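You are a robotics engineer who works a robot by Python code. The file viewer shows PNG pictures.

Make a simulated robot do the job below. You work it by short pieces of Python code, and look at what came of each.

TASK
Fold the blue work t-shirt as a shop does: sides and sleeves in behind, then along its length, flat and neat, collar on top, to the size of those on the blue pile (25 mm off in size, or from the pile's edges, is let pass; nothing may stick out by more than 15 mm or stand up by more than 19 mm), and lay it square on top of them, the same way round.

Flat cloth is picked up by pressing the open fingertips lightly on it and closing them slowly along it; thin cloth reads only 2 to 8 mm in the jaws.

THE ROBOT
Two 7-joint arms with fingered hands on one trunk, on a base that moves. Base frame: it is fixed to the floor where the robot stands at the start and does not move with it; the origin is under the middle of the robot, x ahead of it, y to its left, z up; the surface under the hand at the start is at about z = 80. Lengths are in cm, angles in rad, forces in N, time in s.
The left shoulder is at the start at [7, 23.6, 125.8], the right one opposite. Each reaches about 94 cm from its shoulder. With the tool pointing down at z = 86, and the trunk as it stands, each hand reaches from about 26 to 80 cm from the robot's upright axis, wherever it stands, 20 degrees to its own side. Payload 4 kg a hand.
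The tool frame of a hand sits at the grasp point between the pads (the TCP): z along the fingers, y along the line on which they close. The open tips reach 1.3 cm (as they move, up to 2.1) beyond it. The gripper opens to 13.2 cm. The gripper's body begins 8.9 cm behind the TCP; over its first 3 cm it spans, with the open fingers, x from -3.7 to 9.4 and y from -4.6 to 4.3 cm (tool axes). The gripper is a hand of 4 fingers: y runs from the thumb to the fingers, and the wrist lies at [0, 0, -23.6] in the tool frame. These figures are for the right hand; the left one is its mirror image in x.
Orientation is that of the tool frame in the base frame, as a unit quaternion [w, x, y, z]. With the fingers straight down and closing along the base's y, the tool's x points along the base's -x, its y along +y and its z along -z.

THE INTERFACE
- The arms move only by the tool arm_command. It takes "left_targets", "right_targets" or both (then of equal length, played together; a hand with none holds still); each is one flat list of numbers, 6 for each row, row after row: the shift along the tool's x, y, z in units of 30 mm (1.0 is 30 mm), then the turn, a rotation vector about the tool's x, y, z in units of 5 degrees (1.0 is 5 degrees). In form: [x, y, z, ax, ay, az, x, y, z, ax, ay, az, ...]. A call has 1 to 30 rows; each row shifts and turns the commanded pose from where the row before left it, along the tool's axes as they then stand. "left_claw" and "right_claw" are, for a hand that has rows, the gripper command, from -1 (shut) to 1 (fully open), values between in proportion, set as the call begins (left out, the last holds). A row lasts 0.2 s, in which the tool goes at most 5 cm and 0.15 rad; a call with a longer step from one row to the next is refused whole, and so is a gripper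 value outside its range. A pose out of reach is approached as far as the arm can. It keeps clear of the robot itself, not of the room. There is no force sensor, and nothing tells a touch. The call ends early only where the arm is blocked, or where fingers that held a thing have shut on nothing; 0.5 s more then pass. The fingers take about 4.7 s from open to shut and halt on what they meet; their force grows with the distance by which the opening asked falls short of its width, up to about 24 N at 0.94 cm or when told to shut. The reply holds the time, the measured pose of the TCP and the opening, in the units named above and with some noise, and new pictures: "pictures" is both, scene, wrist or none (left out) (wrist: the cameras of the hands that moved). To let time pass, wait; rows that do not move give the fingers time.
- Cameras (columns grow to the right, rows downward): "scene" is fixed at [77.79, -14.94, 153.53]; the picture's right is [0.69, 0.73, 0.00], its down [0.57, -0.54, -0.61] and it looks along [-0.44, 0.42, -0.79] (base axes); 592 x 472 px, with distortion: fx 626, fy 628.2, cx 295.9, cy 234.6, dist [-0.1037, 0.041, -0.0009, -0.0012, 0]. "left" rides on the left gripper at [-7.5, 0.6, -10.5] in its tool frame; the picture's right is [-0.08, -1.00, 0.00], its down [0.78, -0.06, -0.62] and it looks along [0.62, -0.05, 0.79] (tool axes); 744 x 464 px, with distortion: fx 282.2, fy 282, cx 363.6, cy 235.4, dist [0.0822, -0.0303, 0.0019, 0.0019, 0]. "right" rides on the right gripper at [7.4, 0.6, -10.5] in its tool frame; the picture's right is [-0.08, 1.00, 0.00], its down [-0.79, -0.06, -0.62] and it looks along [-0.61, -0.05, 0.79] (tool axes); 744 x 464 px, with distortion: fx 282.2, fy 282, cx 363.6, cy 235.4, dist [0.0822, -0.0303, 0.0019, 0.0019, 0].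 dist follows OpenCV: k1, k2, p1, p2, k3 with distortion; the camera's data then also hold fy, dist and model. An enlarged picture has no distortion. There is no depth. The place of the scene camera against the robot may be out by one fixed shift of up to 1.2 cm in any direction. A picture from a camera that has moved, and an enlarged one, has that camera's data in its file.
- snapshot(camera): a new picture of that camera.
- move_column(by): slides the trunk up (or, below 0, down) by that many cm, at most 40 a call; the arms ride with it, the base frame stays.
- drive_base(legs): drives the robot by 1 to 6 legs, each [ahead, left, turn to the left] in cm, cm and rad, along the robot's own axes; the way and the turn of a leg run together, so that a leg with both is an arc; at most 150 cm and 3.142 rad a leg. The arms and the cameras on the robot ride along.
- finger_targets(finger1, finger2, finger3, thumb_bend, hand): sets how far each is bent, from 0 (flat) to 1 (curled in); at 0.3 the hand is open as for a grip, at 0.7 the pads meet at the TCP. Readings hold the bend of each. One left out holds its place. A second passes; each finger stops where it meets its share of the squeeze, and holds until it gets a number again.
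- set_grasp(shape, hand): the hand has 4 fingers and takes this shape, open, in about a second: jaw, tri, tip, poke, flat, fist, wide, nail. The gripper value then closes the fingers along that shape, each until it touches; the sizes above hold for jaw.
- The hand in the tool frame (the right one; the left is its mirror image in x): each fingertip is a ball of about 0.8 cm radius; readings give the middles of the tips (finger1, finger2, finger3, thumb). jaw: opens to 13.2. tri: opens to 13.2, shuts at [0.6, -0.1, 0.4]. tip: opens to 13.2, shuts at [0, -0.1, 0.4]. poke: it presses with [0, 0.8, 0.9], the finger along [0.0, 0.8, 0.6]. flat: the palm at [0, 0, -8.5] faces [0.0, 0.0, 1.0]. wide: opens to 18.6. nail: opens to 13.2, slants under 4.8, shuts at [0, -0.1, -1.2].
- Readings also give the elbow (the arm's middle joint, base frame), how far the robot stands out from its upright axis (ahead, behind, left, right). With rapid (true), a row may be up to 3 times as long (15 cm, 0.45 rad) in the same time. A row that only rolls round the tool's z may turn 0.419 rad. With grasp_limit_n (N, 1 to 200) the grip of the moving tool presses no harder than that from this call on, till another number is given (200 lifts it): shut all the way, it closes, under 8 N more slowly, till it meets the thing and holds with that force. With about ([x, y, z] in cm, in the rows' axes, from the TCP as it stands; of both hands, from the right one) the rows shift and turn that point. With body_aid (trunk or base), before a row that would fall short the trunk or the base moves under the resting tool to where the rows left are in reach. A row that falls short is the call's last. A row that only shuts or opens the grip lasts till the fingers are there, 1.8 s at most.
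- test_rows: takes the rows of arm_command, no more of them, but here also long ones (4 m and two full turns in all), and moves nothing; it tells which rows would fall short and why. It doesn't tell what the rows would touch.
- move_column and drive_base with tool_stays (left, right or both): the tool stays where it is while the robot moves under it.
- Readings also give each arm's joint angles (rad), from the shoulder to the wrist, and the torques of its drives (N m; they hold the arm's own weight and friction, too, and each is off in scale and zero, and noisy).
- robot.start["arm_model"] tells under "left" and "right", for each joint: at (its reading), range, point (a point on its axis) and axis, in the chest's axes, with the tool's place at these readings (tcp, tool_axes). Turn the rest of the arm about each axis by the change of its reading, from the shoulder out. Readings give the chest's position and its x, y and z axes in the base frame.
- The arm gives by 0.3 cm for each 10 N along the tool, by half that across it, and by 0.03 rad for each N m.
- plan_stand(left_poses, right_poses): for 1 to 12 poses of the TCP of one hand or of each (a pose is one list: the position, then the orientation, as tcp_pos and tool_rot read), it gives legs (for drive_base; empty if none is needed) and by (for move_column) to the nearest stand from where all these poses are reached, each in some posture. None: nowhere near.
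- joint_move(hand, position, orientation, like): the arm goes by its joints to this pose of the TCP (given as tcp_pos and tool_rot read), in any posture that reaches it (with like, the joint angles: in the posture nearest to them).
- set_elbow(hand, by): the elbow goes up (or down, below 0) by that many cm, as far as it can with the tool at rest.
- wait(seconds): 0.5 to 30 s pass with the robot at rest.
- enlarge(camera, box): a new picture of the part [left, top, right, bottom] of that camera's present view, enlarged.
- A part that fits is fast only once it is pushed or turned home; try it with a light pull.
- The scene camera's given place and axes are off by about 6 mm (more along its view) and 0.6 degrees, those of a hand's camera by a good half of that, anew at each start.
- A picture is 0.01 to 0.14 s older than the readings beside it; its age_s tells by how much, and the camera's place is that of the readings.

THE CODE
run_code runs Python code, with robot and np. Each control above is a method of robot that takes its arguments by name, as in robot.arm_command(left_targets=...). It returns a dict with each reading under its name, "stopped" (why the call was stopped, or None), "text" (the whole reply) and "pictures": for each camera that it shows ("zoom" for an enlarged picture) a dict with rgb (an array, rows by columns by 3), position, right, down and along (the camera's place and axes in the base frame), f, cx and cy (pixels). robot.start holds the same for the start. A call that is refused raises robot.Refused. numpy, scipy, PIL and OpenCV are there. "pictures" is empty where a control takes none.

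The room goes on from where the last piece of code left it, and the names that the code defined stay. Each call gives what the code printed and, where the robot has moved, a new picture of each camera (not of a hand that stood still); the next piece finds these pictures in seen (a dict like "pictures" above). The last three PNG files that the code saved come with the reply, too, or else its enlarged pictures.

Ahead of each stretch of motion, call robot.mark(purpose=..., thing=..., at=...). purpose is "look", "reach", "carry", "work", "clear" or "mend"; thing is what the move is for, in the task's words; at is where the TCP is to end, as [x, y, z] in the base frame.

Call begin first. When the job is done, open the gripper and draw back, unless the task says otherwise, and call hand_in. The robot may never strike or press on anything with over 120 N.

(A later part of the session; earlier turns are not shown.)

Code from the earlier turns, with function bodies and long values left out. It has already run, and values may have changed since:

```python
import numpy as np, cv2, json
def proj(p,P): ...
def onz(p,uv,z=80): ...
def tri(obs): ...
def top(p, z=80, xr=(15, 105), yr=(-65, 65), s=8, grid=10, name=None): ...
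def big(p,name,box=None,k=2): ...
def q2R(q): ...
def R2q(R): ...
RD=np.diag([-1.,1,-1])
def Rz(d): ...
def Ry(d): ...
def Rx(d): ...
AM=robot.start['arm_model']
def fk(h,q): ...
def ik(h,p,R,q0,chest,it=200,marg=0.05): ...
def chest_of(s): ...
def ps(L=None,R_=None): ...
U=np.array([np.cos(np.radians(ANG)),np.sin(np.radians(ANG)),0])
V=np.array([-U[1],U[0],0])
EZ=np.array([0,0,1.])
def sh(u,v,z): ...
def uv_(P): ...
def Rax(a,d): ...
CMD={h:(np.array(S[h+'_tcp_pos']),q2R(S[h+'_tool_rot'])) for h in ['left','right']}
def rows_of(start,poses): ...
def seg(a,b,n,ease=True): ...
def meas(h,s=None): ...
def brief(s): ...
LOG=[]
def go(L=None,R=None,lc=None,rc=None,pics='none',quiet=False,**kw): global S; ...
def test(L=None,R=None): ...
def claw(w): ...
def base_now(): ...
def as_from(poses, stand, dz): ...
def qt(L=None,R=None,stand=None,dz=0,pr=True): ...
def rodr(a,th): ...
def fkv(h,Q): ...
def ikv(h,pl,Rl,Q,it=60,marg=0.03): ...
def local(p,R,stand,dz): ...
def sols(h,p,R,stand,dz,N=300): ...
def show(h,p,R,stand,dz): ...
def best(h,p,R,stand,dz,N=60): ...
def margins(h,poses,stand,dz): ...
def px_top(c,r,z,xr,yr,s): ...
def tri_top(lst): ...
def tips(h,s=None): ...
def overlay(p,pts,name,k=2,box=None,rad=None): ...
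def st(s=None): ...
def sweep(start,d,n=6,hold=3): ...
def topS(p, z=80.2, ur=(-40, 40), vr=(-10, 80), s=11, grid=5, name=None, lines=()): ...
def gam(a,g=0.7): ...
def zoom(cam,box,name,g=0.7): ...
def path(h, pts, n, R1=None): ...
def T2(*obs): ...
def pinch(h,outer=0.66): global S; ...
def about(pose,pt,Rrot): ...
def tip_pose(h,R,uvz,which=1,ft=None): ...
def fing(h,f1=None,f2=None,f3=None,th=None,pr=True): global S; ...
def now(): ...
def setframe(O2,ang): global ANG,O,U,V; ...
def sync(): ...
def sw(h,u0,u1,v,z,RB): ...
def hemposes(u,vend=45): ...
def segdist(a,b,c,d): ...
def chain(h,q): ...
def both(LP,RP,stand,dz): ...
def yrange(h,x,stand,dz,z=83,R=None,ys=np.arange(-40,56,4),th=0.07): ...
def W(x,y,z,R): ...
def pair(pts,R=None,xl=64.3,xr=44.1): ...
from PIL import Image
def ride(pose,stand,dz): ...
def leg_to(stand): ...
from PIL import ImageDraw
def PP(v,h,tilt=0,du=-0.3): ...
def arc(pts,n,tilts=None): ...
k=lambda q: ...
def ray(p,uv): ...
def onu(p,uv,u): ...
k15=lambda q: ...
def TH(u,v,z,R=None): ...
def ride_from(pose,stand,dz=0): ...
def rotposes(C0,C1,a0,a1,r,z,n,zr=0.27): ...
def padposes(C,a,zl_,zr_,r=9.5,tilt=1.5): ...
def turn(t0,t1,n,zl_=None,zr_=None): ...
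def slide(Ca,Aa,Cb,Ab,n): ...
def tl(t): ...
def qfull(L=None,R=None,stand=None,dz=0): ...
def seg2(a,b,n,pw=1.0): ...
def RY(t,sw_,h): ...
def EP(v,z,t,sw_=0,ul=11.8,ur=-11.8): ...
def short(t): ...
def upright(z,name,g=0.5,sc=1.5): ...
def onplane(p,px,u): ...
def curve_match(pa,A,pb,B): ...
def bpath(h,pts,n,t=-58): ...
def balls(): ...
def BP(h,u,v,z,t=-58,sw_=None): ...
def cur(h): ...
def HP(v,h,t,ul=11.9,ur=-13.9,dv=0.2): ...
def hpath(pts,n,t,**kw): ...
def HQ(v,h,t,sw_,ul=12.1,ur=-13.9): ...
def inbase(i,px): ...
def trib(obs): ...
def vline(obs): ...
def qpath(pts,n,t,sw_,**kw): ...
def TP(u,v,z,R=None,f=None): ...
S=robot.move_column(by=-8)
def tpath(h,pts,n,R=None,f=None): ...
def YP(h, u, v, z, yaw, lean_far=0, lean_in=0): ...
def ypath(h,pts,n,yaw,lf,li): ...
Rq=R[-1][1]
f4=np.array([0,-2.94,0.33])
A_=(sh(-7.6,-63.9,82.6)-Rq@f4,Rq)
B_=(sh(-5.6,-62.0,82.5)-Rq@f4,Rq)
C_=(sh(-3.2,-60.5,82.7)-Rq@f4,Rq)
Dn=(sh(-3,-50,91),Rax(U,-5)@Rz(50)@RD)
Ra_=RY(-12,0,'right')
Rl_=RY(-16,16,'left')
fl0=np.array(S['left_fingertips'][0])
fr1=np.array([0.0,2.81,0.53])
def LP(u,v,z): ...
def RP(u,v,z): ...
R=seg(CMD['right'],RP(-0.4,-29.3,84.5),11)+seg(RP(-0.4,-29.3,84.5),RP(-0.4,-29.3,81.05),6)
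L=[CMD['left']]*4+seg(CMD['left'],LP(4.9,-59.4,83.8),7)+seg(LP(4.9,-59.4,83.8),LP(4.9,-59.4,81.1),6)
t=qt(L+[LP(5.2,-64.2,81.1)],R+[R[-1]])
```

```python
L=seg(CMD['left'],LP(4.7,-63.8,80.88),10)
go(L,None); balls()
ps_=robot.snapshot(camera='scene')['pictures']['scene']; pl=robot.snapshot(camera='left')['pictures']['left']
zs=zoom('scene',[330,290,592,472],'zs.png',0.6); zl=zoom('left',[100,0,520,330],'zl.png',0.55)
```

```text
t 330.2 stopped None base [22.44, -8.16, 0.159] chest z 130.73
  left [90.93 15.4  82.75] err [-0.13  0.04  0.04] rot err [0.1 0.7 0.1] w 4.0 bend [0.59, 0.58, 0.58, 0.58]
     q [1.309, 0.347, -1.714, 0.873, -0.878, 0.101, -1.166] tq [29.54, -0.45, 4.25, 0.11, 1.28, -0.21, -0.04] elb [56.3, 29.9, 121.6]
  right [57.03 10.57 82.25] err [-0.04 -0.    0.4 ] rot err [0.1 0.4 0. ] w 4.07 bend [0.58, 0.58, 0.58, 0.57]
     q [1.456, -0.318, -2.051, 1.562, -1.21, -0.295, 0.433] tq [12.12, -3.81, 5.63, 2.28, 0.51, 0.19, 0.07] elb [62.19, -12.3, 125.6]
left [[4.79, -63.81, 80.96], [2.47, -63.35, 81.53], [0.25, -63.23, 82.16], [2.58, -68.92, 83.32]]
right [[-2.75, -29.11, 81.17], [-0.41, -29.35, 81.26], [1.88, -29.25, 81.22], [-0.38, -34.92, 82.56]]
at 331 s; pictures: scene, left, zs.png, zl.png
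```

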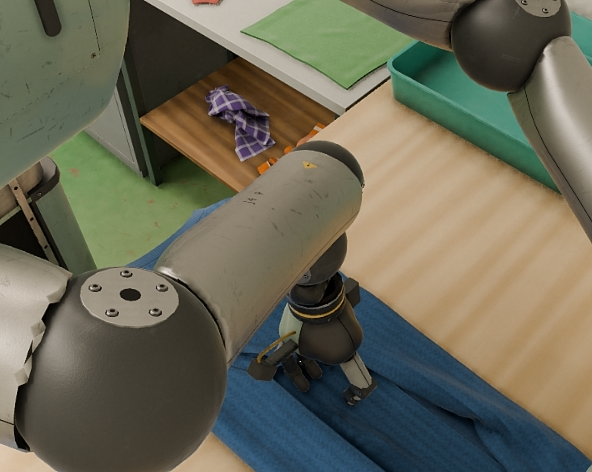

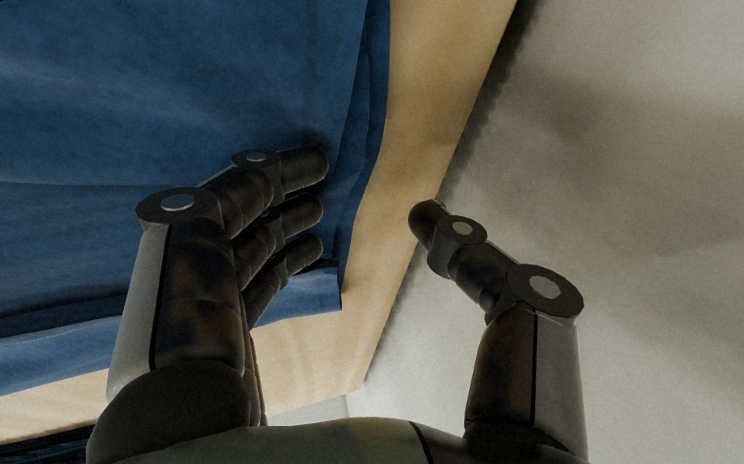

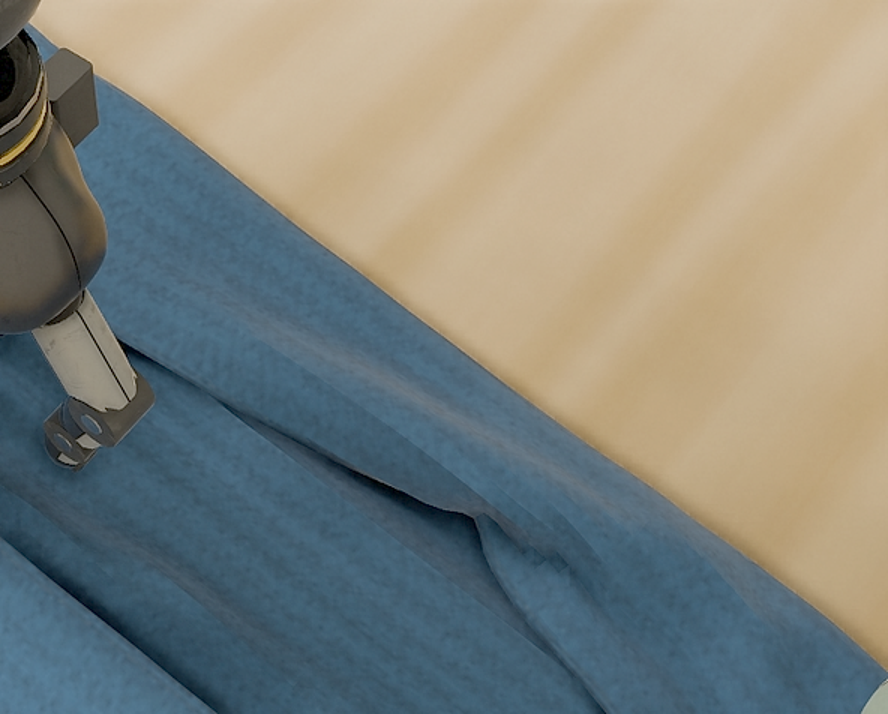

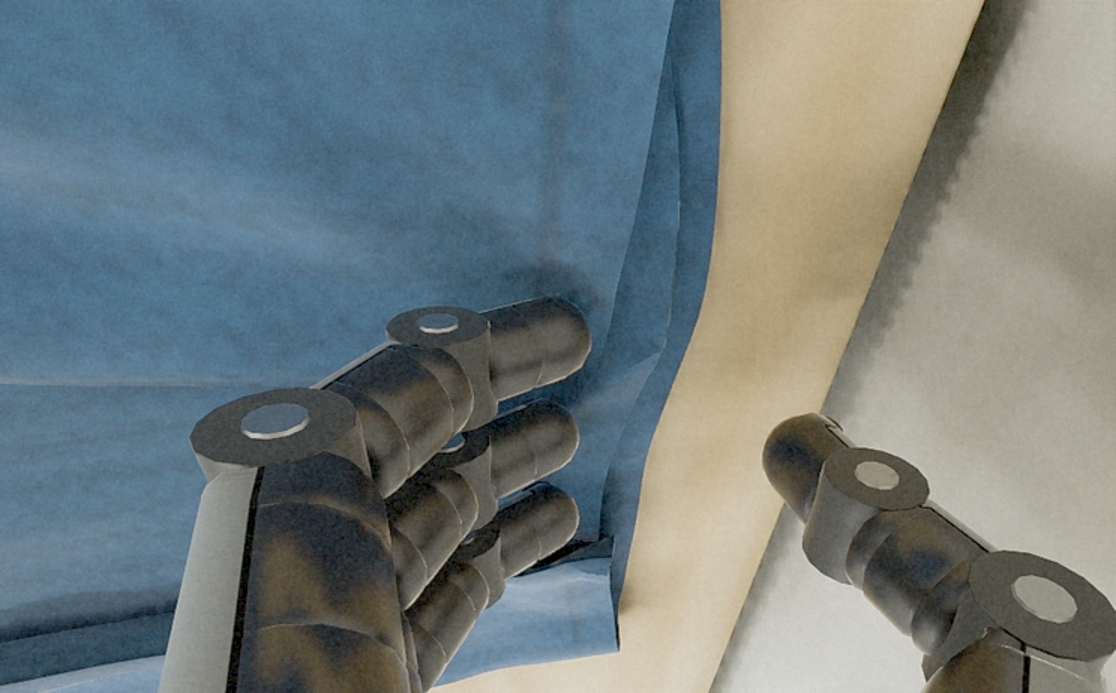

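```python
L=seg(CMD['left'],LP(4.5,-66.0,80.9),7)
t=qt(L,None)
if 'every row' in t:
    go(L,None); balls()
    ps_=robot.snapshot(camera='scene')['pictures']['scene']; pl=robot.snapshot(camera='left')['pictures']['left']
    zs=zoom('scene',[330,290,592,472],'zs.png',0.6); zl=zoom('left',[100,0,520,330],'zl.png',0.55)
```

```text
(np.float64(22.44), np.float64(-8.16), np.float64(9.11002894258009)) 0 every row is in reach
t 332.6 stopped None base [22.43, -8.16, 0.159] chest z 130.75
  left [92.97 15.33 82.87] err [-0.3   0.05  0.14] rot err [0.3 0.4 0.2] w 3.96 bend [0.58, 0.58, 0.58, 0.58]
     q [1.316, 0.25, -1.745, 0.688, -0.876, 0.182, -1.211] tq [31.96, 0.66, 4.29, -1.59, 2.78, -0.69, 0.03] elb [57.5, 26.71, 121.59]
  right [56.99 10.56 82.23] err [-0.08 -0.01  0.38] rot err [ 0.1  0.2 -0.1] w 4.1 bend [0.58, 0.58, 0.58, 0.57]
     q [1.454, -0.319, -2.053, 1.56, -1.21, -0.295, 0.433] tq [11.66, -4.09, 5.78, 2.03, 0.44, 0.38, -0.01] elb [62.2, -12.2, 125.61]
left [[4.51, -65.6, 80.93], [2.29, -65.39, 81.64], [0.07, -65.27, 82.26], [2.46, -70.9, 83.35]]
right [[-2.67, -29.19, 81.23], [-0.41, -29.31, 81.23], [1.88, -29.21, 81.19], [-0.39, -34.88, 82.55]]
at 333 s; pictures: scene, left, zs.png, zl.png
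```

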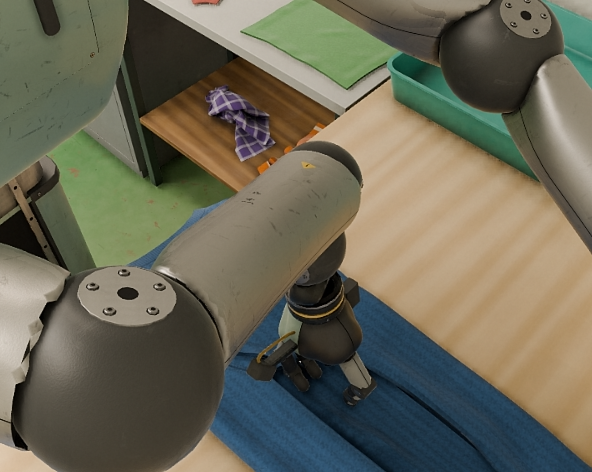

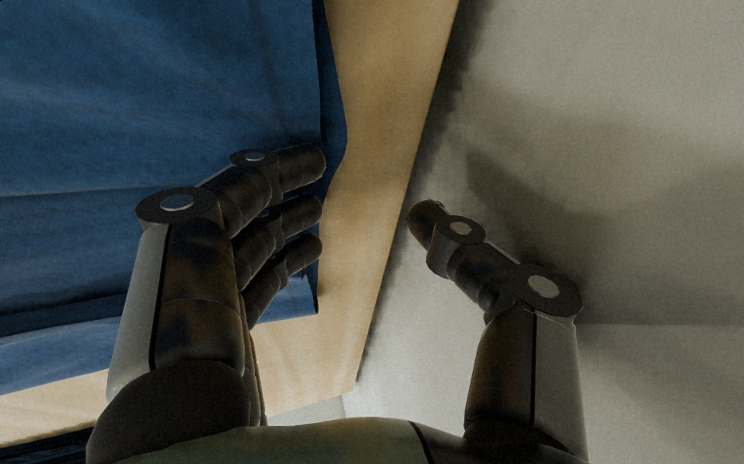

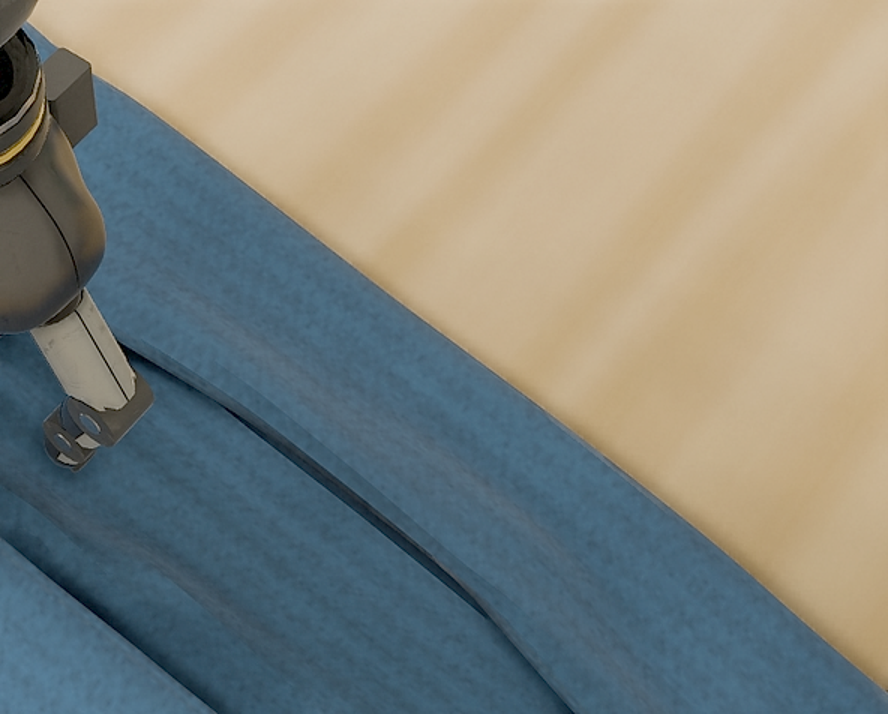

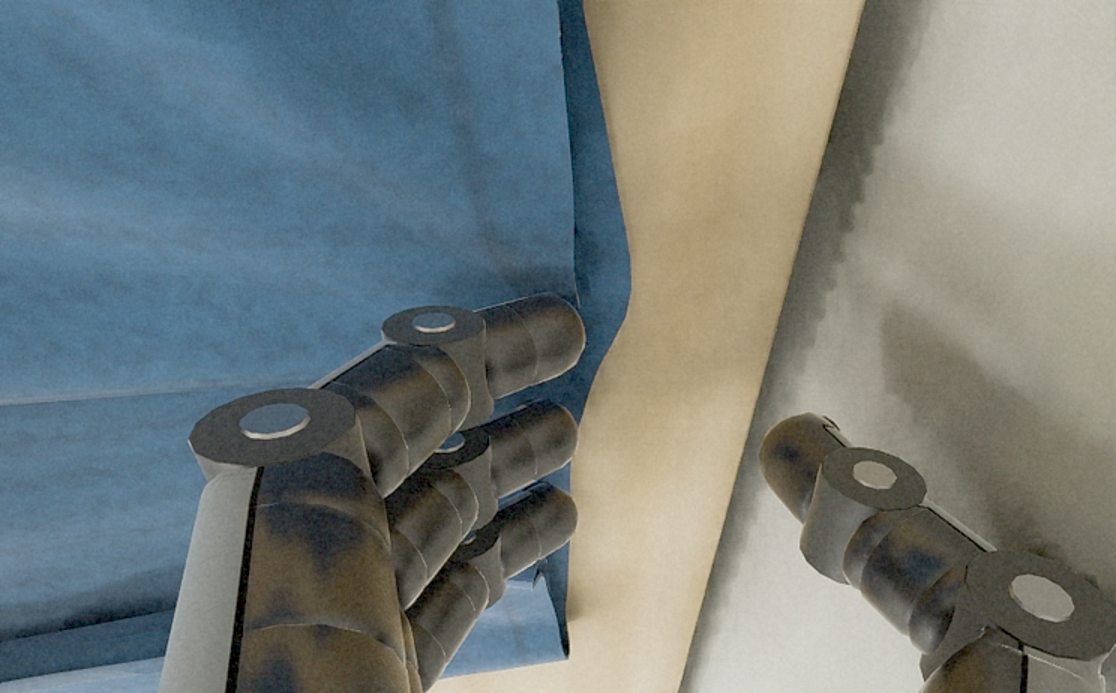

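```python
R93=RY(0,0,'left')
Lh=(sh(9.6,-60.3,87),R93); Rh=(sh(-9.4,-60.3,87),R93)
La=LP(4.6,-64.6,81.0); Lb=LP(4.8,-64.0,83.5)
L=seg(CMD['left'],La,3)+seg(La,Lb,3)+seg(Lb,Lh,14)
Rb=RP(-0.4,-29.3,85)
R=[CMD['right']]*4+seg(CMD['right'],Rb,3)+seg(Rb,Rh,13)
t=qt(L+[(sh(9.6,-61,81.2),R93)],R+[(sh(-9.4,-61,81.4),R93)])
if 'every row' in t:
    robot.mark(purpose='reach',thing='hem of the blue work t-shirt',at=[float(x) for x in sh(9.6,-60.5,81.6)])
    go(L,R,lc=claw(2.6),rc=claw(2.6))
    ps_=robot.snapshot(camera='scene')['pictures']['scene']
    pr_=robot.snapshot(camera='right')['pictures']['right']; pl=robot.snapshot(camera='left')['pictures']['left']
    topS(ps_,z=80.6,ur=(-22,22),vr=(-68,10),s=15,name='cur_top.png')
    a=topS(pl,z=80.6,ur=(-20,20),vr=(-70,-35),s=20); b=topS(pr_,z=80.6,ur=(-20,20),vr=(-70,-35),s=20)
    Image.fromarray(np.hstack([a,b])).save('hem.png')
```

```text
(np.float64(22.43), np.float64(-8.16), np.float64(9.11002894258009)) 0 every row is in reach
t 338.2 stopped None base [22.44, -8.16, 0.159] chest z 130.87
  left [84.91 22.1  86.87] err [ 0.05  0.06 -0.13] rot err [-0.   0.2  0.1] w 2.63 bend [0.62, 0.62, 0.62, 0.62]
     q [1.456, 0.293, -1.82, 0.831, -1.285, 0.105, -1.107] tq [33.72, -0.64, 4.58, -0.14, -0.09, 0.03, 0.05] elb [57.9, 28.3, 126.21]
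  right [85.89  3.   86.86] err [ 0.03 -0.07 -0.14] rot err [-0.2 -0.   0.1] w 2.54 bend [0.62, 0.62, 0.62, 0.62]
     q [1.517, -0.232, -2.215, 0.618, -1.124, 0.461, -0.492] tq [23.67, -1.97, 4.26, -2.01, 0.04, -0.04, 0.05] elb [63.99, -15.01, 127.21]
at 338 s; pictures: scene, right, left, cur_top.png, hem.png
```

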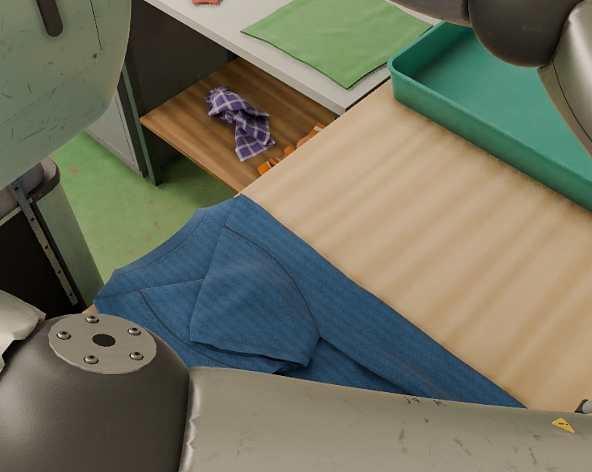

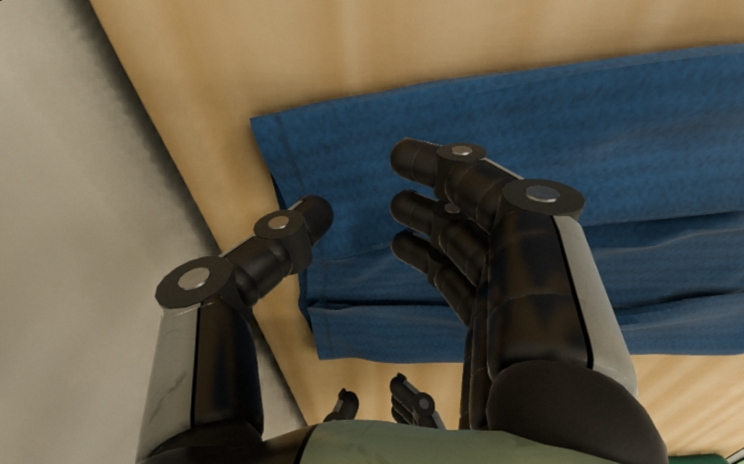

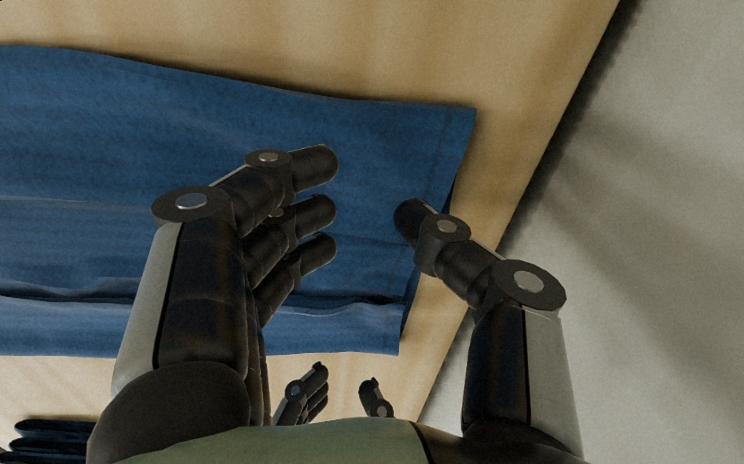

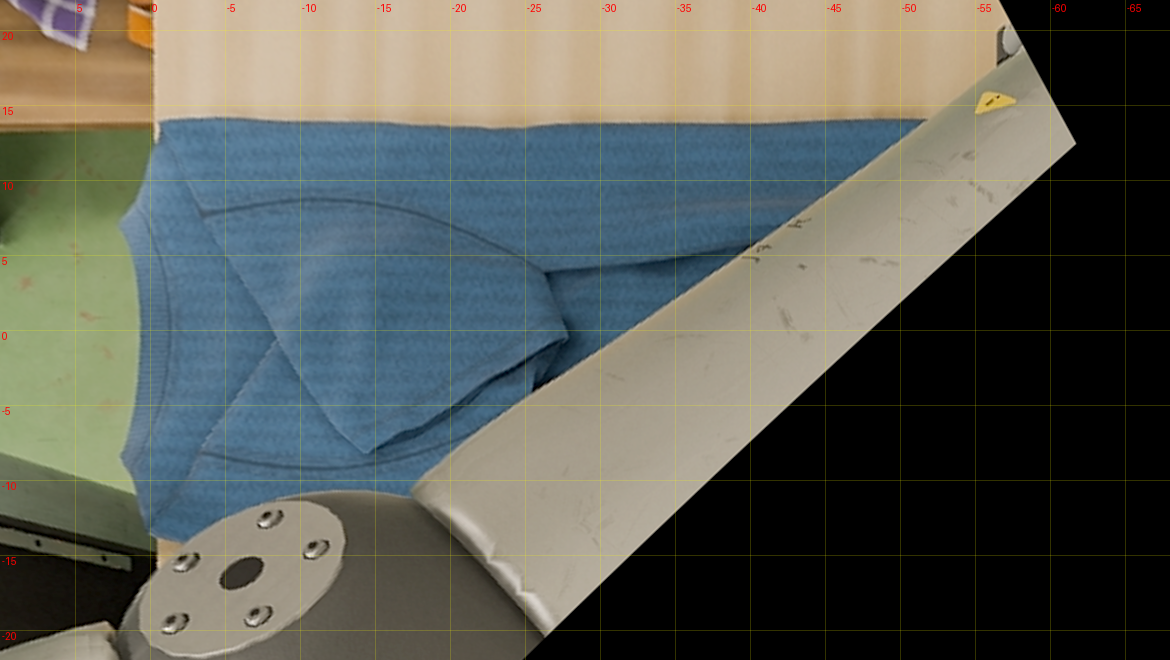

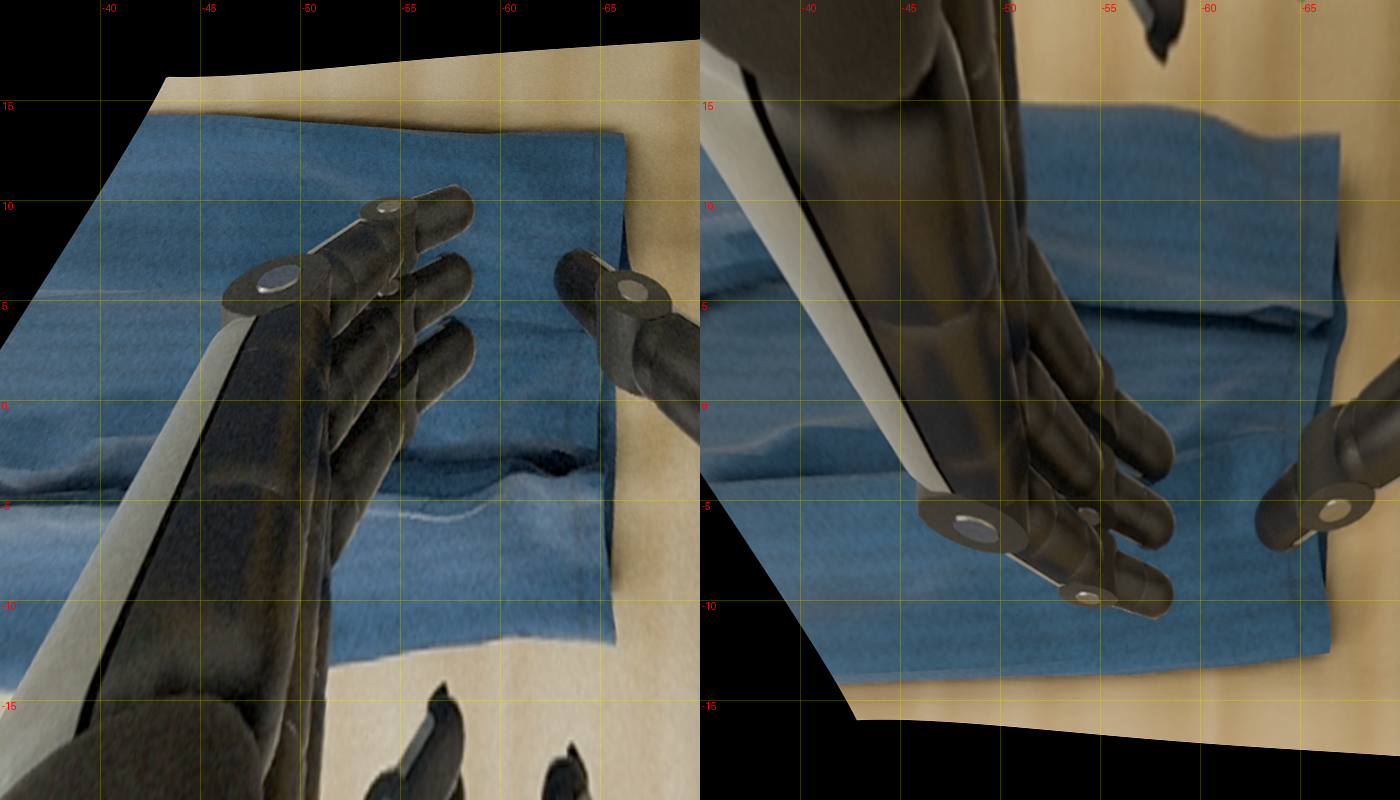

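```python
Lg=(sh(9.7,-61.6,81.55),R93); Rg=(sh(-9.1,-61.6,81.75),R93)
L=seg(CMD['left'],Lg,6); R=seg(CMD['right'],Rg,6)
t=qt(L+[(Lg[0]-0.5*EZ,R93)],R+[(Rg[0]-0.5*EZ,R93)])
if 'every row' in t:
    fing('left',0.69,0.69,0.69,0.53); fing('right',0.69,0.69,0.69,0.53)
    go(L,R); st()
    zl=zoom('left',[310,120,520,290],'zl.png',0.6); zr=zoom('right',[220,110,430,280],'zr.png',0.6)
    for h,z,nm in [('left',zl,'zl.png'),('right',zr,'zr.png')]:
        T=tips(h); I=Image.open(nm); d=ImageDraw.Draw(I)
        for t_ in T:
            u=(proj(z,t_-0.8*EZ)+.5)*1.5-.5; d.ellipse([u[0]-4,u[1]-4,u[0]+4,u[1]+4],fill='red')
        I.save(nm)
```

```text
(np.float64(22.44), np.float64(-8.16), np.float64(9.11002894258009)) 0 right hand would fall short: row 5, 6 (row 5: joint 2, 3 at its end (1 is at the shoulder); short by 0.3 cm and 0.0 rad; another posture of the arm reaches the last pose
at 338 s; pictures: scene
```

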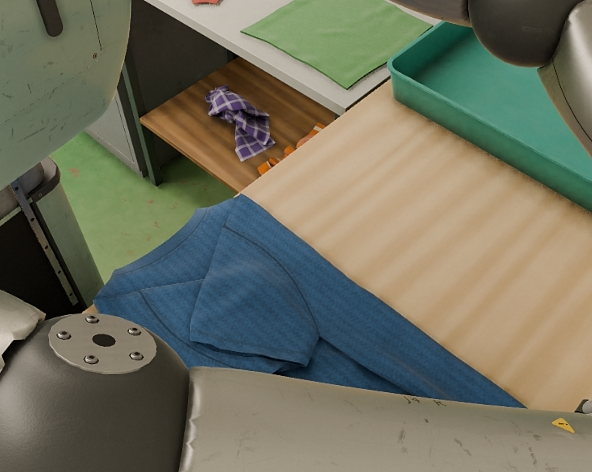

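```python
p=robot.snapshot(camera='scene')['pictures']['scene']
topS(p,80.3,(-30,30),(-75,10),11,name='t0.png')
st()
```

```text
left cmd z 87.00 z 86.87 tips z [86.32 86.36 86.33 86.43] ft [ 2.16  0.56  2.04  0.52  2.11  0.55 -2.21  0.43] w 2.63 tq [33.72, -0.64, 4.58, -0.14, -0.09, 0.03, 0.05]
right cmd z 87.00 z 86.86 tips z [86.33 86.28 86.25 86.62] ft [ 2.16  0.54  2.13  0.58  2.08  0.6  -2.25  0.24] w 2.54 tq [23.67, -1.97, 4.26, -2.01, 0.04, -0.04, 0.05]
at 338 s; pictures: t0.png
```

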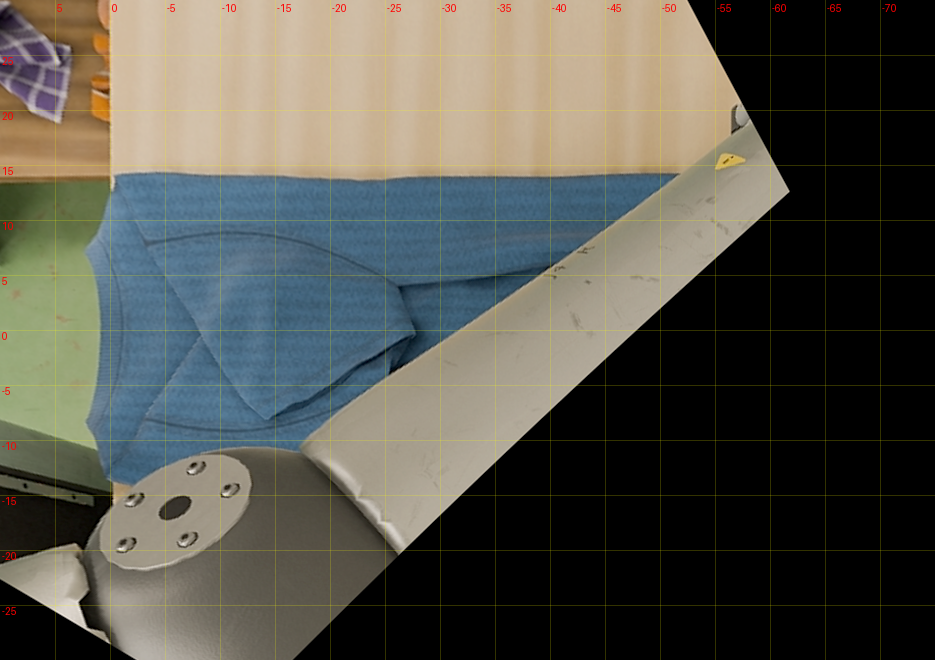

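```python
pl=robot.snapshot(camera='left')['pictures']['left']; pr_=robot.snapshot(camera='right')['pictures']['right']
a=topS(pl,80.5,(-20,20),(-75,-45),18); b=topS(pr_,80.5,(-20,20),(-75,-45),18)
Image.fromarray(np.hstack([a,b])).save('t1.png')
Image.fromarray(np.vstack([pl['rgb'],pr_['rgb']])).save('t2.png')
print(S['left_joint angles'],S['right_joint angles'],S['left_elbow'],S['right_elbow'],S['chest position'])
print(np.array(AM['right']['range']).T)
for v in [-61,-61.3,-61.6]:
  for sw in [0,2,4]:
    L=seg(CMD['left'],(sh(9.7,v,81.45),RY(0,sw,'left')),5); R=seg(CMD['right'],(sh(-9.1,v,81.7),RY(0,sw,'right')),5)
    print(v,sw,short(qt(L,R,pr=False)))
```

```text
[1.456, 0.293, -1.82, 0.831, -1.285, 0.105, -1.107] [1.517, -0.232, -2.215, 0.618, -1.124, 0.461, -0.492] [57.9, 28.3, 126.21] [63.99, -15.01, 127.21] [22.97, -8.17, 130.87]
[[-1.15 -0.4  -2.57  0.03 -1.47 -2.01 -3.  ]
 [ 2.97  2.57  2.57  2.51  1.47  2.01  3.  ]]
-61 0 OK
-61 2 OK
-61 4 OK
-61.3 0 OK
-61.3 2 OK
-61.3 4 OK
-61.6 0 OK
-61.6 2 OK
-61.6 4 OK
at 338 s; pictures: scene, t1.png, t2.png
```

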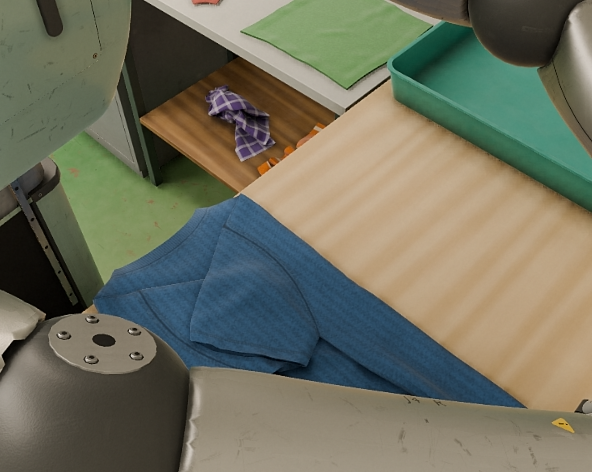

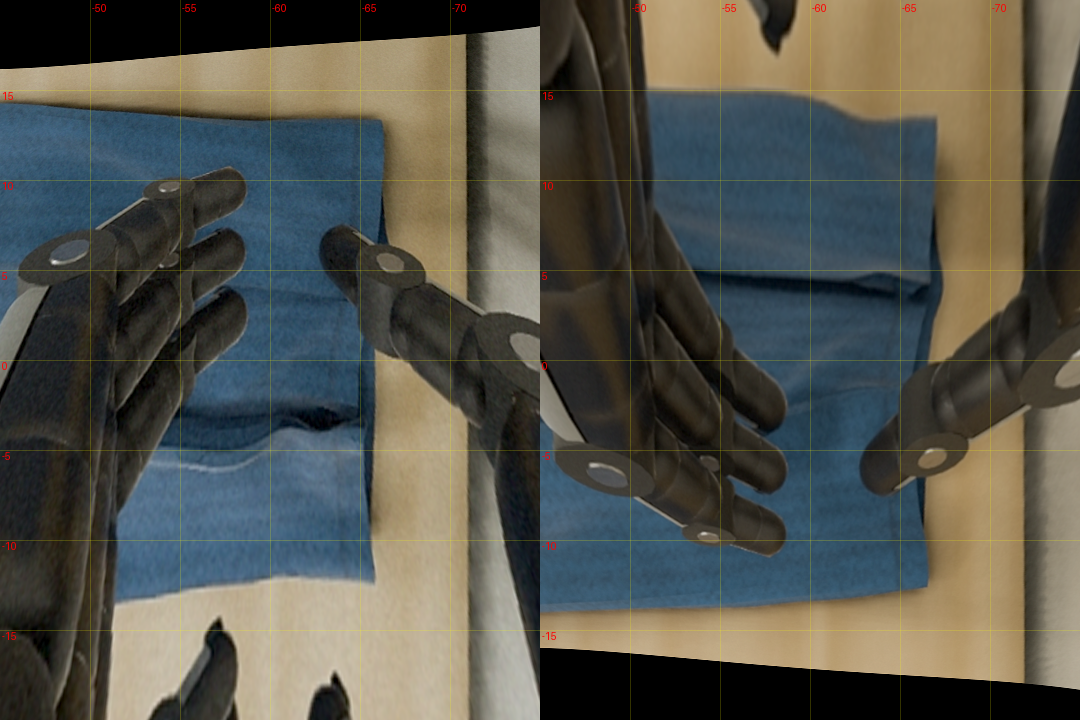

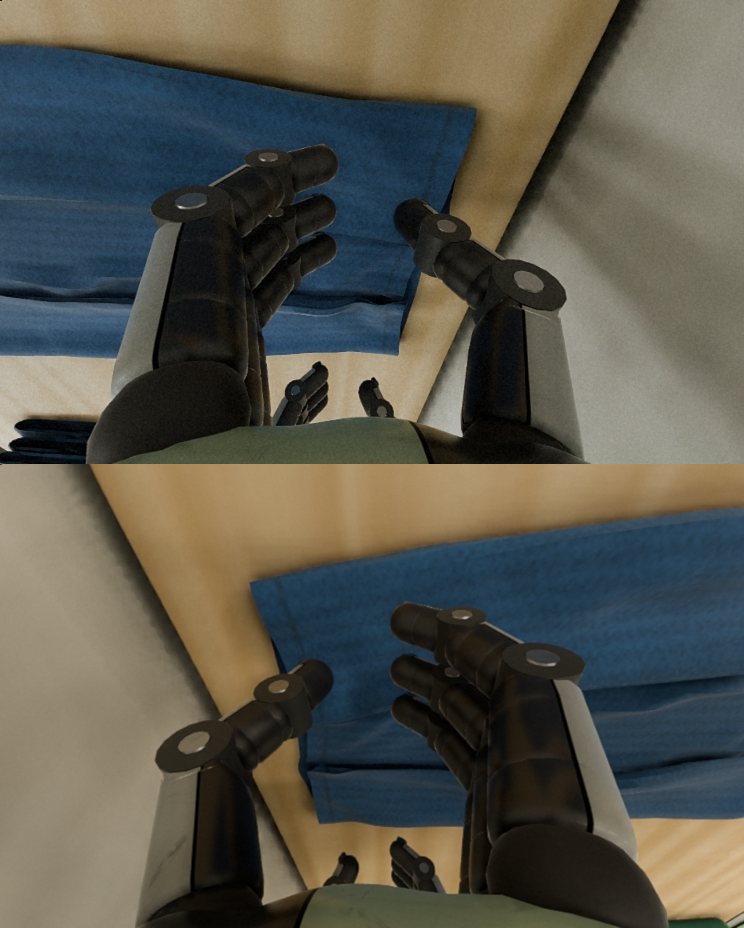

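```python
for v in [-61,-61.3,-61.6]:
  for sw in [0,3]:
    L=seg(CMD['left'],(sh(9.7,v,81.45),RY(0,sw,'left')),5); R=seg(CMD['right'],(sh(-9.1,v,81.7),RY(0,sw,'right')),5)
    print(v,sw,qt(L,R,pr=False))
# history of the first, good hem pinch
for i,r in enumerate(LOG):
    if 'left_tcp_pos' in r:
        b=r['left_bend']; 
        print(i,r['time_s'],np.round(r['left_tcp_pos'],1),r['left_width'],b if not isinstance(b,dict) else list(b.values()),'|',np.round(r['right_tcp_pos'],1),r['right_width'],r['right_bend']) if i>len(LOG)-85 else None
```

```text
[0.69, 0.69, 0.69, 0.55] | [ 74.8 -15.   92. ] 3.46 [0.69, 0.69, 0.69, 0.55]
51 135.4 [86.7 34.8 84. ] 3.46 [0.69, 0.69, 0.69, 0.55] | [ 74.8 -15.   84.1] 3.46 [0.69, 0.69, 0.69, 0.55]
52 137.0 [85.7 33.9 81.5] 3.38 [0.7, 0.69, 0.69, 0.55] | [ 74.4 -15.2  81.8] 3.4 [0.7, 0.69, 0.69, 0.55]
53 138.0 [85.8 33.9 81.5] 1.58 [0.7, 0.69, 0.69, 0.69] | [ 74.4 -15.2  81.8] 3.4 [0.7, 0.69, 0.69, 0.55]
54 139.0 [85.8 33.9 81.5] 1.49 [0.7, 0.69, 0.69, 0.7] | [ 74.5 -15.2  81.8] 1.57 [0.69, 0.69, 0.69, 0.7]
55 139.9 [85.8 33.9 81.5] 1.55 [0.68, 0.7, 0.68, 0.7] | [ 74.5 -15.2  81.8] 1.57 [0.69, 0.69, 0.69, 0.7]
56 140.8 [85.8 33.9 81.5] 1.55 [0.68, 0.7, 0.68, 0.7] | [ 74.6 -15.3  81.7] 1.58 [0.69, 0.7, 0.69, 0.7]
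57 142.6 [81.6 33.6 86.3] 1.64 [0.67, 0.7, 0.67, 0.7] | [ 72.9 -15.6  84.6] 1.69 [0.67, 0.7, 0.68, 0.7]
58 147.1 [54.7 33.1 87.3] 1.64 [0.67, 0.7, 0.67, 0.7] | [ 66.4 -16.   84.8] 1.69 [0.67, 0.7, 0.67, 0.7]
59 149.6 [49.3 33.2 83.6] 1.64 [0.67, 0.7, 0.67, 0.7] | [ 62.2 -16.4  82.9] 1.69 [0.67, 0.7, 0.67, 0.7]
60 151.0 [47.7 33.2 83.2] 1.64 [0.67, 0.7, 0.67, 0.7] | [ 60.3 -16.4  82.8] 1.69 [0.67, 0.7, 0.67, 0.7]
61 153.4 [48.  34.8 88.5] 3.98 [0.58, 0.58, 0.58, 0.58] | [ 59.6 -15.8  88.5] 4.01 [0.58, 0.58, 0.58, 0.58]
62 157.3 [40.1 33.1 87.6] 3.98 [0.58, 0.58, 0.58, 0.58] | [ 54.1 -16.7  86.9] 4.03 [0.58, 0.58, 0.58, 0.58]
63 159.0 [40.1 33.1 96.5] 3.98 [0.58, 0.58, 0.58, 0.58] | [ 54.2 -16.7  95.9] 4.03 [0.58, 0.58, 0.58, 0.58]
64 160.7 [36.4 31.4 96.6] 3.98 [0.58, 0.58, 0.58, 0.58] | [ 43.5 -19.9  96. ] 4.03 [0.58, 0.58, 0.58, 0.58]
65 165.4 [ 64.2 -13.9  87. ] 2.72 [0.62, 0.62, 0.62, 0.62] | [ 44.  -14.4  87. ] 2.52 [0.62, 0.62, 0.62, 0.62]
66 166.2 [ 64.2 -13.9  87. ] 4.07 [0.69, 0.69, 0.69, 0.51] | [ 44.  -14.4  87. ] 2.52 [0.62, 0.62, 0.62, 0.62]
67 167.1 [ 64.2 -13.9  87. ] 4.07 [0.69, 0.69, 0.69, 0.51] | [ 44.  -14.4  87. ] 4.03 [0.69, 0.69, 0.68, 0.51]
68 168.8 [ 64.2 -13.6  81.7] 4.05 [0.69, 0.69, 0.69, 0.51] | [ 44.1 -14.8  82. ] 4.03 [0.69, 0.69, 0.69, 0.51]
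69 169.3 [ 64.2 -13.6  81.6] 4.03 [0.69, 0.69, 0.69, 0.51] | [ 44.1 -14.7  81.9] 4.01 [0.7, 0.69, 0.69, 0.51]
70 170.5 [ 64.2 -13.7  81.7] 1.85 [0.69, 0.68, 0.69, 0.68] | [ 44.1 -14.7  81.9] 4.01 [0.7, 0.69, 0.69, 0.51]
71 171.5 [ 64.2 -13.7  81.7] 1.85 [0.69, 0.68, 0.69, 0.69] | [ 44.1 -14.7  81.9] 1.91 [0.69, 0.69, 0.69, 0.68]
72 172.5 [ 64.2 -13.7  81.7] 1.73 [0.68, 0.69, 0.68, 0.68] | [ 44.1 -14.8  81.9] 1.87 [0.69, 0.68, 0.69, 0.68]
73 173.4 [ 64.2 -13.7  81.7] 1.73 [0.68, 0.69, 0.68, 0.68] | [ 44.1 -14.8  81.9] 1.76 [0.68, 0.7, 0.69, 0.69]
74 175.2 [ 64.2 -13.9  88. ] 1.75 [0.68, 0.69, 0.68, 0.68] | [ 44.2 -15.1  88.1] 1.76 [0.68, 0.7, 0.68, 0.69]
75 179.8 [ 64.3 -19.8 113. ] 1.75 [0.68, 0.69, 0.68, 0.68] | [ 44.3 -20.8 113.2] 1.75 [0.68, 0.7, 0.68, 0.69]
76 184.5 [ 63.4   3.2 107.6] 1.75 [0.68, 0.69, 0.68, 0.68] | [ 43.4   2.6 107.8] 1.75 [0.68, 0.7, 0.68, 0.69]
77 189.1 [ 63.4   3.1 107.7] 1.75 [0.68, 0.69, 0.68, 0.68] | [ 43.4   2.6 107.8] 1.75 [0.68, 0.7, 0.68, 0.69]
78 193.6 [62.9 19.5 86.7] 1.75 [0.68, 0.69, 0.67, 0.68] | [42.9 18.9 86.8] 1.75 [0.68, 0.7, 0.68, 0.69]
79 196.4 [63.4 21.2 83.2] 1.75 [0.68, 0.69, 0.67, 0.68] | [42.5 20.3 83.4] 1.75 [0.68, 0.7, 0.68, 0.69]
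80 200.0 [63.2 28.7 83.8] 4.01 [0.58, 0.58, 0.58, 0.58] | [42.5 27.8 84. ] 3.98 [0.58, 0.58, 0.58, 0.58]
81 202.1 [63.2 26.9 88. ] 4.01 [0.58, 0.58, 0.58, 0.58] | [42.5 25.7 88.1] 3.91 [0.58, 0.58, 0.58, 0.58]
82 203.7 [69.8  7.7 88. ] 4.01 [0.58, 0.58, 0.58, 0.58] | [50.  13.8 88.1] 3.91 [0.58, 0.58, 0.58, 0.58]
83 206.4 [63.2 -0.8 87. ] 2.18 [0.63, 0.63, 0.63, 0.64] | [43.7  0.6 87. ] 2.21 [0.63, 0.63, 0.63, 0.63]
84 211.7 [62.2 11.4 82.2] 13.19 [0.3, 0.29, 0.3, 0.27] | [43.1 11.7 82.4] 13.19 [0.3, 0.3, 0.3, 0.27]
85 215.0 [57.8 15.6 82.1] 13.18 [0.3, 0.3, 0.3, 0.29] | [41.1  6.2 82.3] 13.14 [0.31, 0.3, 0.3, 0.27]
86 220.3 [42.5 19.  82.1] 13.12 [0.3, 0.3, 0.3, 0.27] | [43.6  0.  82.3] 13.16 [0.3, 0.3, 0.3, 0.29]
87 222.8 [35.3 18.7 82.1] 13.09 [0.3, 0.3, 0.3, 0.3] | [37.  -0.4 82.3] 13.01 [0.3, 0.3, 0.3, 0.31]
88 226.3 [35.3 18.5 88.1] 13.16 [0.3, 0.3, 0.3, 0.29] | [37.  -0.4 88.2] 13.16 [0.3, 0.3, 0.3, 0.29]
89 228.7 [ 3.4 29.4 88. ] 13.16 [0.3, 0.3, 0.3, 0.29] | [ 5.9 10.6 88.1] 13.16 [0.3, 0.3, 0.3, 0.29]
90 232.4 [13.3 20.5 84.1] 4.93 [0.55, 0.55, 0.55, 0.55] | [14.6 -3.  84.1] 5.0 [0.55, 0.55, 0.55, 0.55]
91 234.1 [13.4 20.7 84.1] 7.13 [0.54, 0.69, 0.54, 0.47] | [14.6 -3.  84.1] 5.0 [0.55, 0.55, 0.55, 0.55]
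92 235.2 [13.4 20.6 84.1] 7.13 [0.54, 0.69, 0.54, 0.47] | [14.6 -3.  84.1] 7.07 [0.54, 0.68, 0.54, 0.47]
93 237.0 [17.7 20.6 78.6] 7.13 [0.54, 0.69, 0.54, 0.47] | [19.  -4.4 79. ] 7.07 [0.54, 0.69, 0.54, 0.47]
94 238.1 [17.7 20.6 78.6] 9.34 [0.4, 0.69, 0.4, 0.47] | [19.  -4.4 79. ] 7.07 [0.54, 0.69, 0.54, 0.47]
95 239.0 [17.7 20.6 78.6] 9.36 [0.4, 0.69, 0.4, 0.47] | [19.  -4.4 79. ] 9.31 [0.41, 0.69, 0.4, 0.47]
96 241.2 [20.7 21.1 80.4] 9.36 [0.4, 0.69, 0.4, 0.47] | [22.8 -4.9 80.5] 9.4 [0.4, 0.69, 0.4, 0.47]
97 243.5 [21.9 20.1 83.5] 9.36 [0.4, 0.69, 0.4, 0.47] | [23.6 -3.7 83.5] 9.4 [0.4, 0.69, 0.4, 0.47]
98 245.1 [21.9 20.1 83.5] 5.76 [0.4, 0.71, 0.4, 0.68] | [23.5 -3.8 83.5] 9.4 [0.4, 0.69, 0.4, 0.47]
99 246.3 [21.9 20.1 83.5] 5.71 [0.4, 0.71, 0.4, 0.69] | [23.6 -3.8 83.5] 5.76 [0.4, 0.71, 0.4, 0.69]
100 249.1 [24.1 20.4 88.4] 5.71 [0.4, 0.7, 0.4, 0.69] | [25.7 -3.6 88.3] 5.71 [0.4, 0.71, 0.4, 0.69]
101 251.9 [24.  20.4 88.4] 2.41 [0.62, 0.7, 0.62, 0.69] | [25.7 -3.7 88.3] 5.71 [0.4, 0.71, 0.4, 0.69]
102 253.3 [24.  20.4 88.4] 1.94 [0.66, 0.7, 0.66, 0.69] | [25.7 -3.7 88.3] 2.41 [0.62, 0.71, 0.63, 0.69]
103 259.0 [ 53.4  23.2 111.4] 1.91 [0.66, 0.7, 0.66, 0.69] | [ 55.1  -2.7 111.7] 1.91 [0.66, 0.71, 0.66, 0.69]
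104 266.6 [24.9 21.5 86.2] 1.93 [0.66, 0.7, 0.66, 0.69] | [26.6 -4.5 86.4] 1.91 [0.66, 0.71, 0.66, 0.69]
105 272.2 [ 54.9  23.4 112.4] 1.91 [0.66, 0.7, 0.66, 0.69] | [ 56.3  -2.8 112.7] 1.91 [0.66, 0.71, 0.66, 0.69]
106 279.8 [ 55.   23.3 112.4] 1.91 [0.66, 0.7, 0.66, 0.69] | [ 56.3  -2.8 112.7] 1.91 [0.66, 0.71, 0.66, 0.69]
107 283.8 [ 71.1  24.  104.5] 1.87 [0.66, 0.7, 0.66, 0.69] | [ 72.5  -1.9 104.6] 1.87 [0.66, 0.71, 0.66, 0.69]
108 287.8 [ 70.9  24.2 104.6] 1.87 [0.66, 0.7, 0.66, 0.69] | [ 72.3  -1.8 104.6] 1.87 [0.66, 0.71, 0.66, 0.69]
109 292.4 [83.6 24.7 86. ] 1.87 [0.66, 0.7, 0.66, 0.69] | [84.8 -1.4 86.1] 1.87 [0.66, 0.7, 0.66, 0.69]
110 294.6 [85.3 24.8 83.1] 1.87 [0.66, 0.7, 0.66, 0.69] | [86.7 -1.3 83.2] 1.87 [0.66, 0.7, 0.66, 0.69]
111 298.5 [82.6 22.2 94. ] 4.07 [0.58, 0.58, 0.58, 0.58] | [83.6  1.3 93.9] 3.91 [0.58, 0.58, 0.58, 0.58]
112 300.2 [82.5 22.2 86.1] 4.07 [0.58, 0.58, 0.58, 0.58] | [83.6  1.3 86. ] 3.91 [0.58, 0.58, 0.58, 0.58]
113 302.1 [82.6 22.2 86. ] 4.07 [0.58, 0.58, 0.58, 0.58] | [82.  -0.9 85.4] 6.98 [0.49, 0.49, 0.49, 0.49]
114 305.2 [82.6 22.3 86. ] 4.07 [0.58, 0.58, 0.58, 0.58] | [79.   2.  84.6] 6.98 [0.49, 0.49, 0.49, 0.49]
115 308.3 [82.6 22.3 85.9] 4.07 [0.58, 0.58, 0.58, 0.58] | [81.5  2.  83.9] 1.1 [0.68, 0.68, 0.68, 0.66]
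116 309.8 [82.6 22.3 85.9] 4.07 [0.58, 0.58, 0.58, 0.58] | [81.5  2.  83.9] 2.57 [0.6, 0.7, 0.6, 0.7]
117 312.4 [82.6 22.2 86. ] 4.07 [0.58, 0.58, 0.58, 0.58] | [84.8  5.1 88.8] 2.59 [0.6, 0.7, 0.6, 0.7]
118 315.6 [82.6 22.3 86. ] 4.07 [0.58, 0.58, 0.58, 0.58] | [88.8  5.6 86.3] 2.57 [0.6, 0.7, 0.6, 0.7]
119 317.5 [82.6 22.3 86. ] 4.07 [0.58, 0.58, 0.58, 0.58] | [89.8  6.5 83.2] 2.57 [0.6, 0.7, 0.6, 0.7]
120 323.0 [82.6 22.3 85.9] 4.07 [0.58, 0.58, 0.58, 0.58] | [75.2  8.9 91. ] 4.09 [0.58, 0.58, 0.58, 0.57]
121 326.9 [86.6 15.4 82.8] 4.07 [0.58, 0.58, 0.58, 0.58] | [57.  10.6 82.2] 4.09 [0.58, 0.58, 0.58, 0.57]
122 327.7 [86.6 15.4 82.7] 4.05 [0.59, 0.58, 0.58, 0.58] | [56.9 10.6 82.2] 4.01 [0.59, 0.59, 0.59, 0.57]
123 330.2 [90.9 15.4 82.8] 4.0 [0.59, 0.58, 0.58, 0.58] | [57.  10.6 82.2] 4.07 [0.58, 0.58, 0.58, 0.57]
124 332.6 [93.  15.3 82.9] 3.96 [0.58, 0.58, 0.58, 0.58] | [57.  10.6 82.2] 4.1 [0.58, 0.58, 0.58, 0.57]
125 338.2 [84.9 22.1 86.9] 2.63 [0.62, 0.62, 0.62, 0.62] | [85.9  3.  86.9] 2.54 [0.62, 0.62, 0.62, 0.62]
at 338 s; pictures: scene
```

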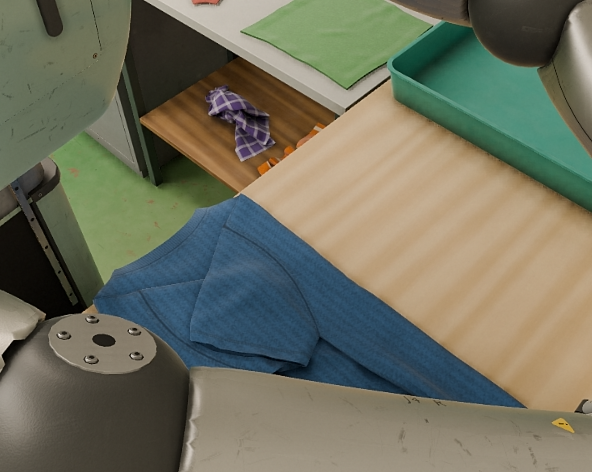

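```python
for v in [-61,-61.3,-61.6]:
  for sw in [0,3]:
    L=seg(CMD['left'],(sh(9.7,v,81.45),RY(0,sw,'left')),5); R=seg(CMD['right'],(sh(-9.1,v,81.7),RY(0,sw,'right')),5)
    print(v,sw,qt(L,R,pr=False))
print(LOG[68]['left_fingertips'],LOG[73]['left_fingertips'],LOG[73]['right_fingertips'])
for i in [68,69,73,74,75,76,78,79,80]:
    for h in ['left','right']:
        p,R=meas(h,LOG[i]); print(i,h,p,R[:,2],R[:,1])
```

```text
-61 0 every row is in reach
-61 3 every row is in reach
-61.3 0 every row is in reach
-61.3 3 every row is in reach
-61.6 0 every row is in reach
-61.6 3 every row is in reach
[[-2.3, 0.87, 0.48], [-0.03, 0.99, 0.52], [2.26, 0.85, 0.48], [-0.04, -4.07, 0.36]] [[-2.36, 1.08, 0.49], [0.0, 0.97, 0.38], [2.26, 1.09, 0.46], [0.03, -1.24, 0.25]] [[2.24, 1.15, 0.52], [0.05, 1.0, 0.42], [-2.3, 1.09, 0.5], [-0.02, -1.08, 0.45]]
68 left [ 64.2  -13.59  81.68] [-0. -0. -1.] [-0.02  1.   -0.  ]
68 right [ 44.07 -14.75  81.97] [-0.  0. -1.] [-0.03  1.    0.  ]
69 left [ 64.19 -13.58  81.65] [-0. -0. -1.] [-0.02  1.   -0.  ]
69 right [ 44.07 -14.67  81.88] [-0.  0. -1.] [-0.03  1.    0.  ]
73 left [ 64.23 -13.74  81.68] [ 0. -0. -1.] [-0.02  1.   -0.  ]
73 right [ 44.11 -14.79  81.91] [-0.  0. -1.] [-0.03  1.    0.  ]
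74 left [ 64.25 -13.92  87.95] [-0. -0. -1.] [-0.02  1.   -0.  ]
74 right [ 44.19 -15.09  88.14] [ 0. -0. -1.] [-0.03  1.   -0.  ]
75 left [ 64.27 -19.78 113.02] [-0. -0. -1.] [-0.02  1.   -0.  ]
75 right [ 44.26 -20.75 113.25] [ 0.  0. -1.] [-0.03  1.    0.  ]
76 left [ 63.45   3.25 107.63] [-0. -0. -1.] [-0.02  1.   -0.  ]
76 right [ 43.45   2.65 107.85] [ 0. -0. -1.] [-0.03  1.   -0.  ]
78 left [62.93 19.49 86.66] [-0.  0. -1.] [-0.02  1.    0.  ]
78 right [42.91 18.94 86.81] [ 0. -0. -1.] [-0.03  1.   -0.  ]
79 left [63.39 21.18 83.23] [-0.  0. -1.] [-0.02  1.    0.  ]
79 right [42.52 20.33 83.45] [ 0. -0. -1.] [-0.03  1.   -0.  ]
80 left [63.16 28.68 83.81] [-0.    0.21 -0.98] [-0.03  0.98  0.21]
80 right [42.46 27.82 84.02] [-0.01  0.21 -0.98] [-0.02  0.98  0.21]
at 338 s; pictures: scene
```

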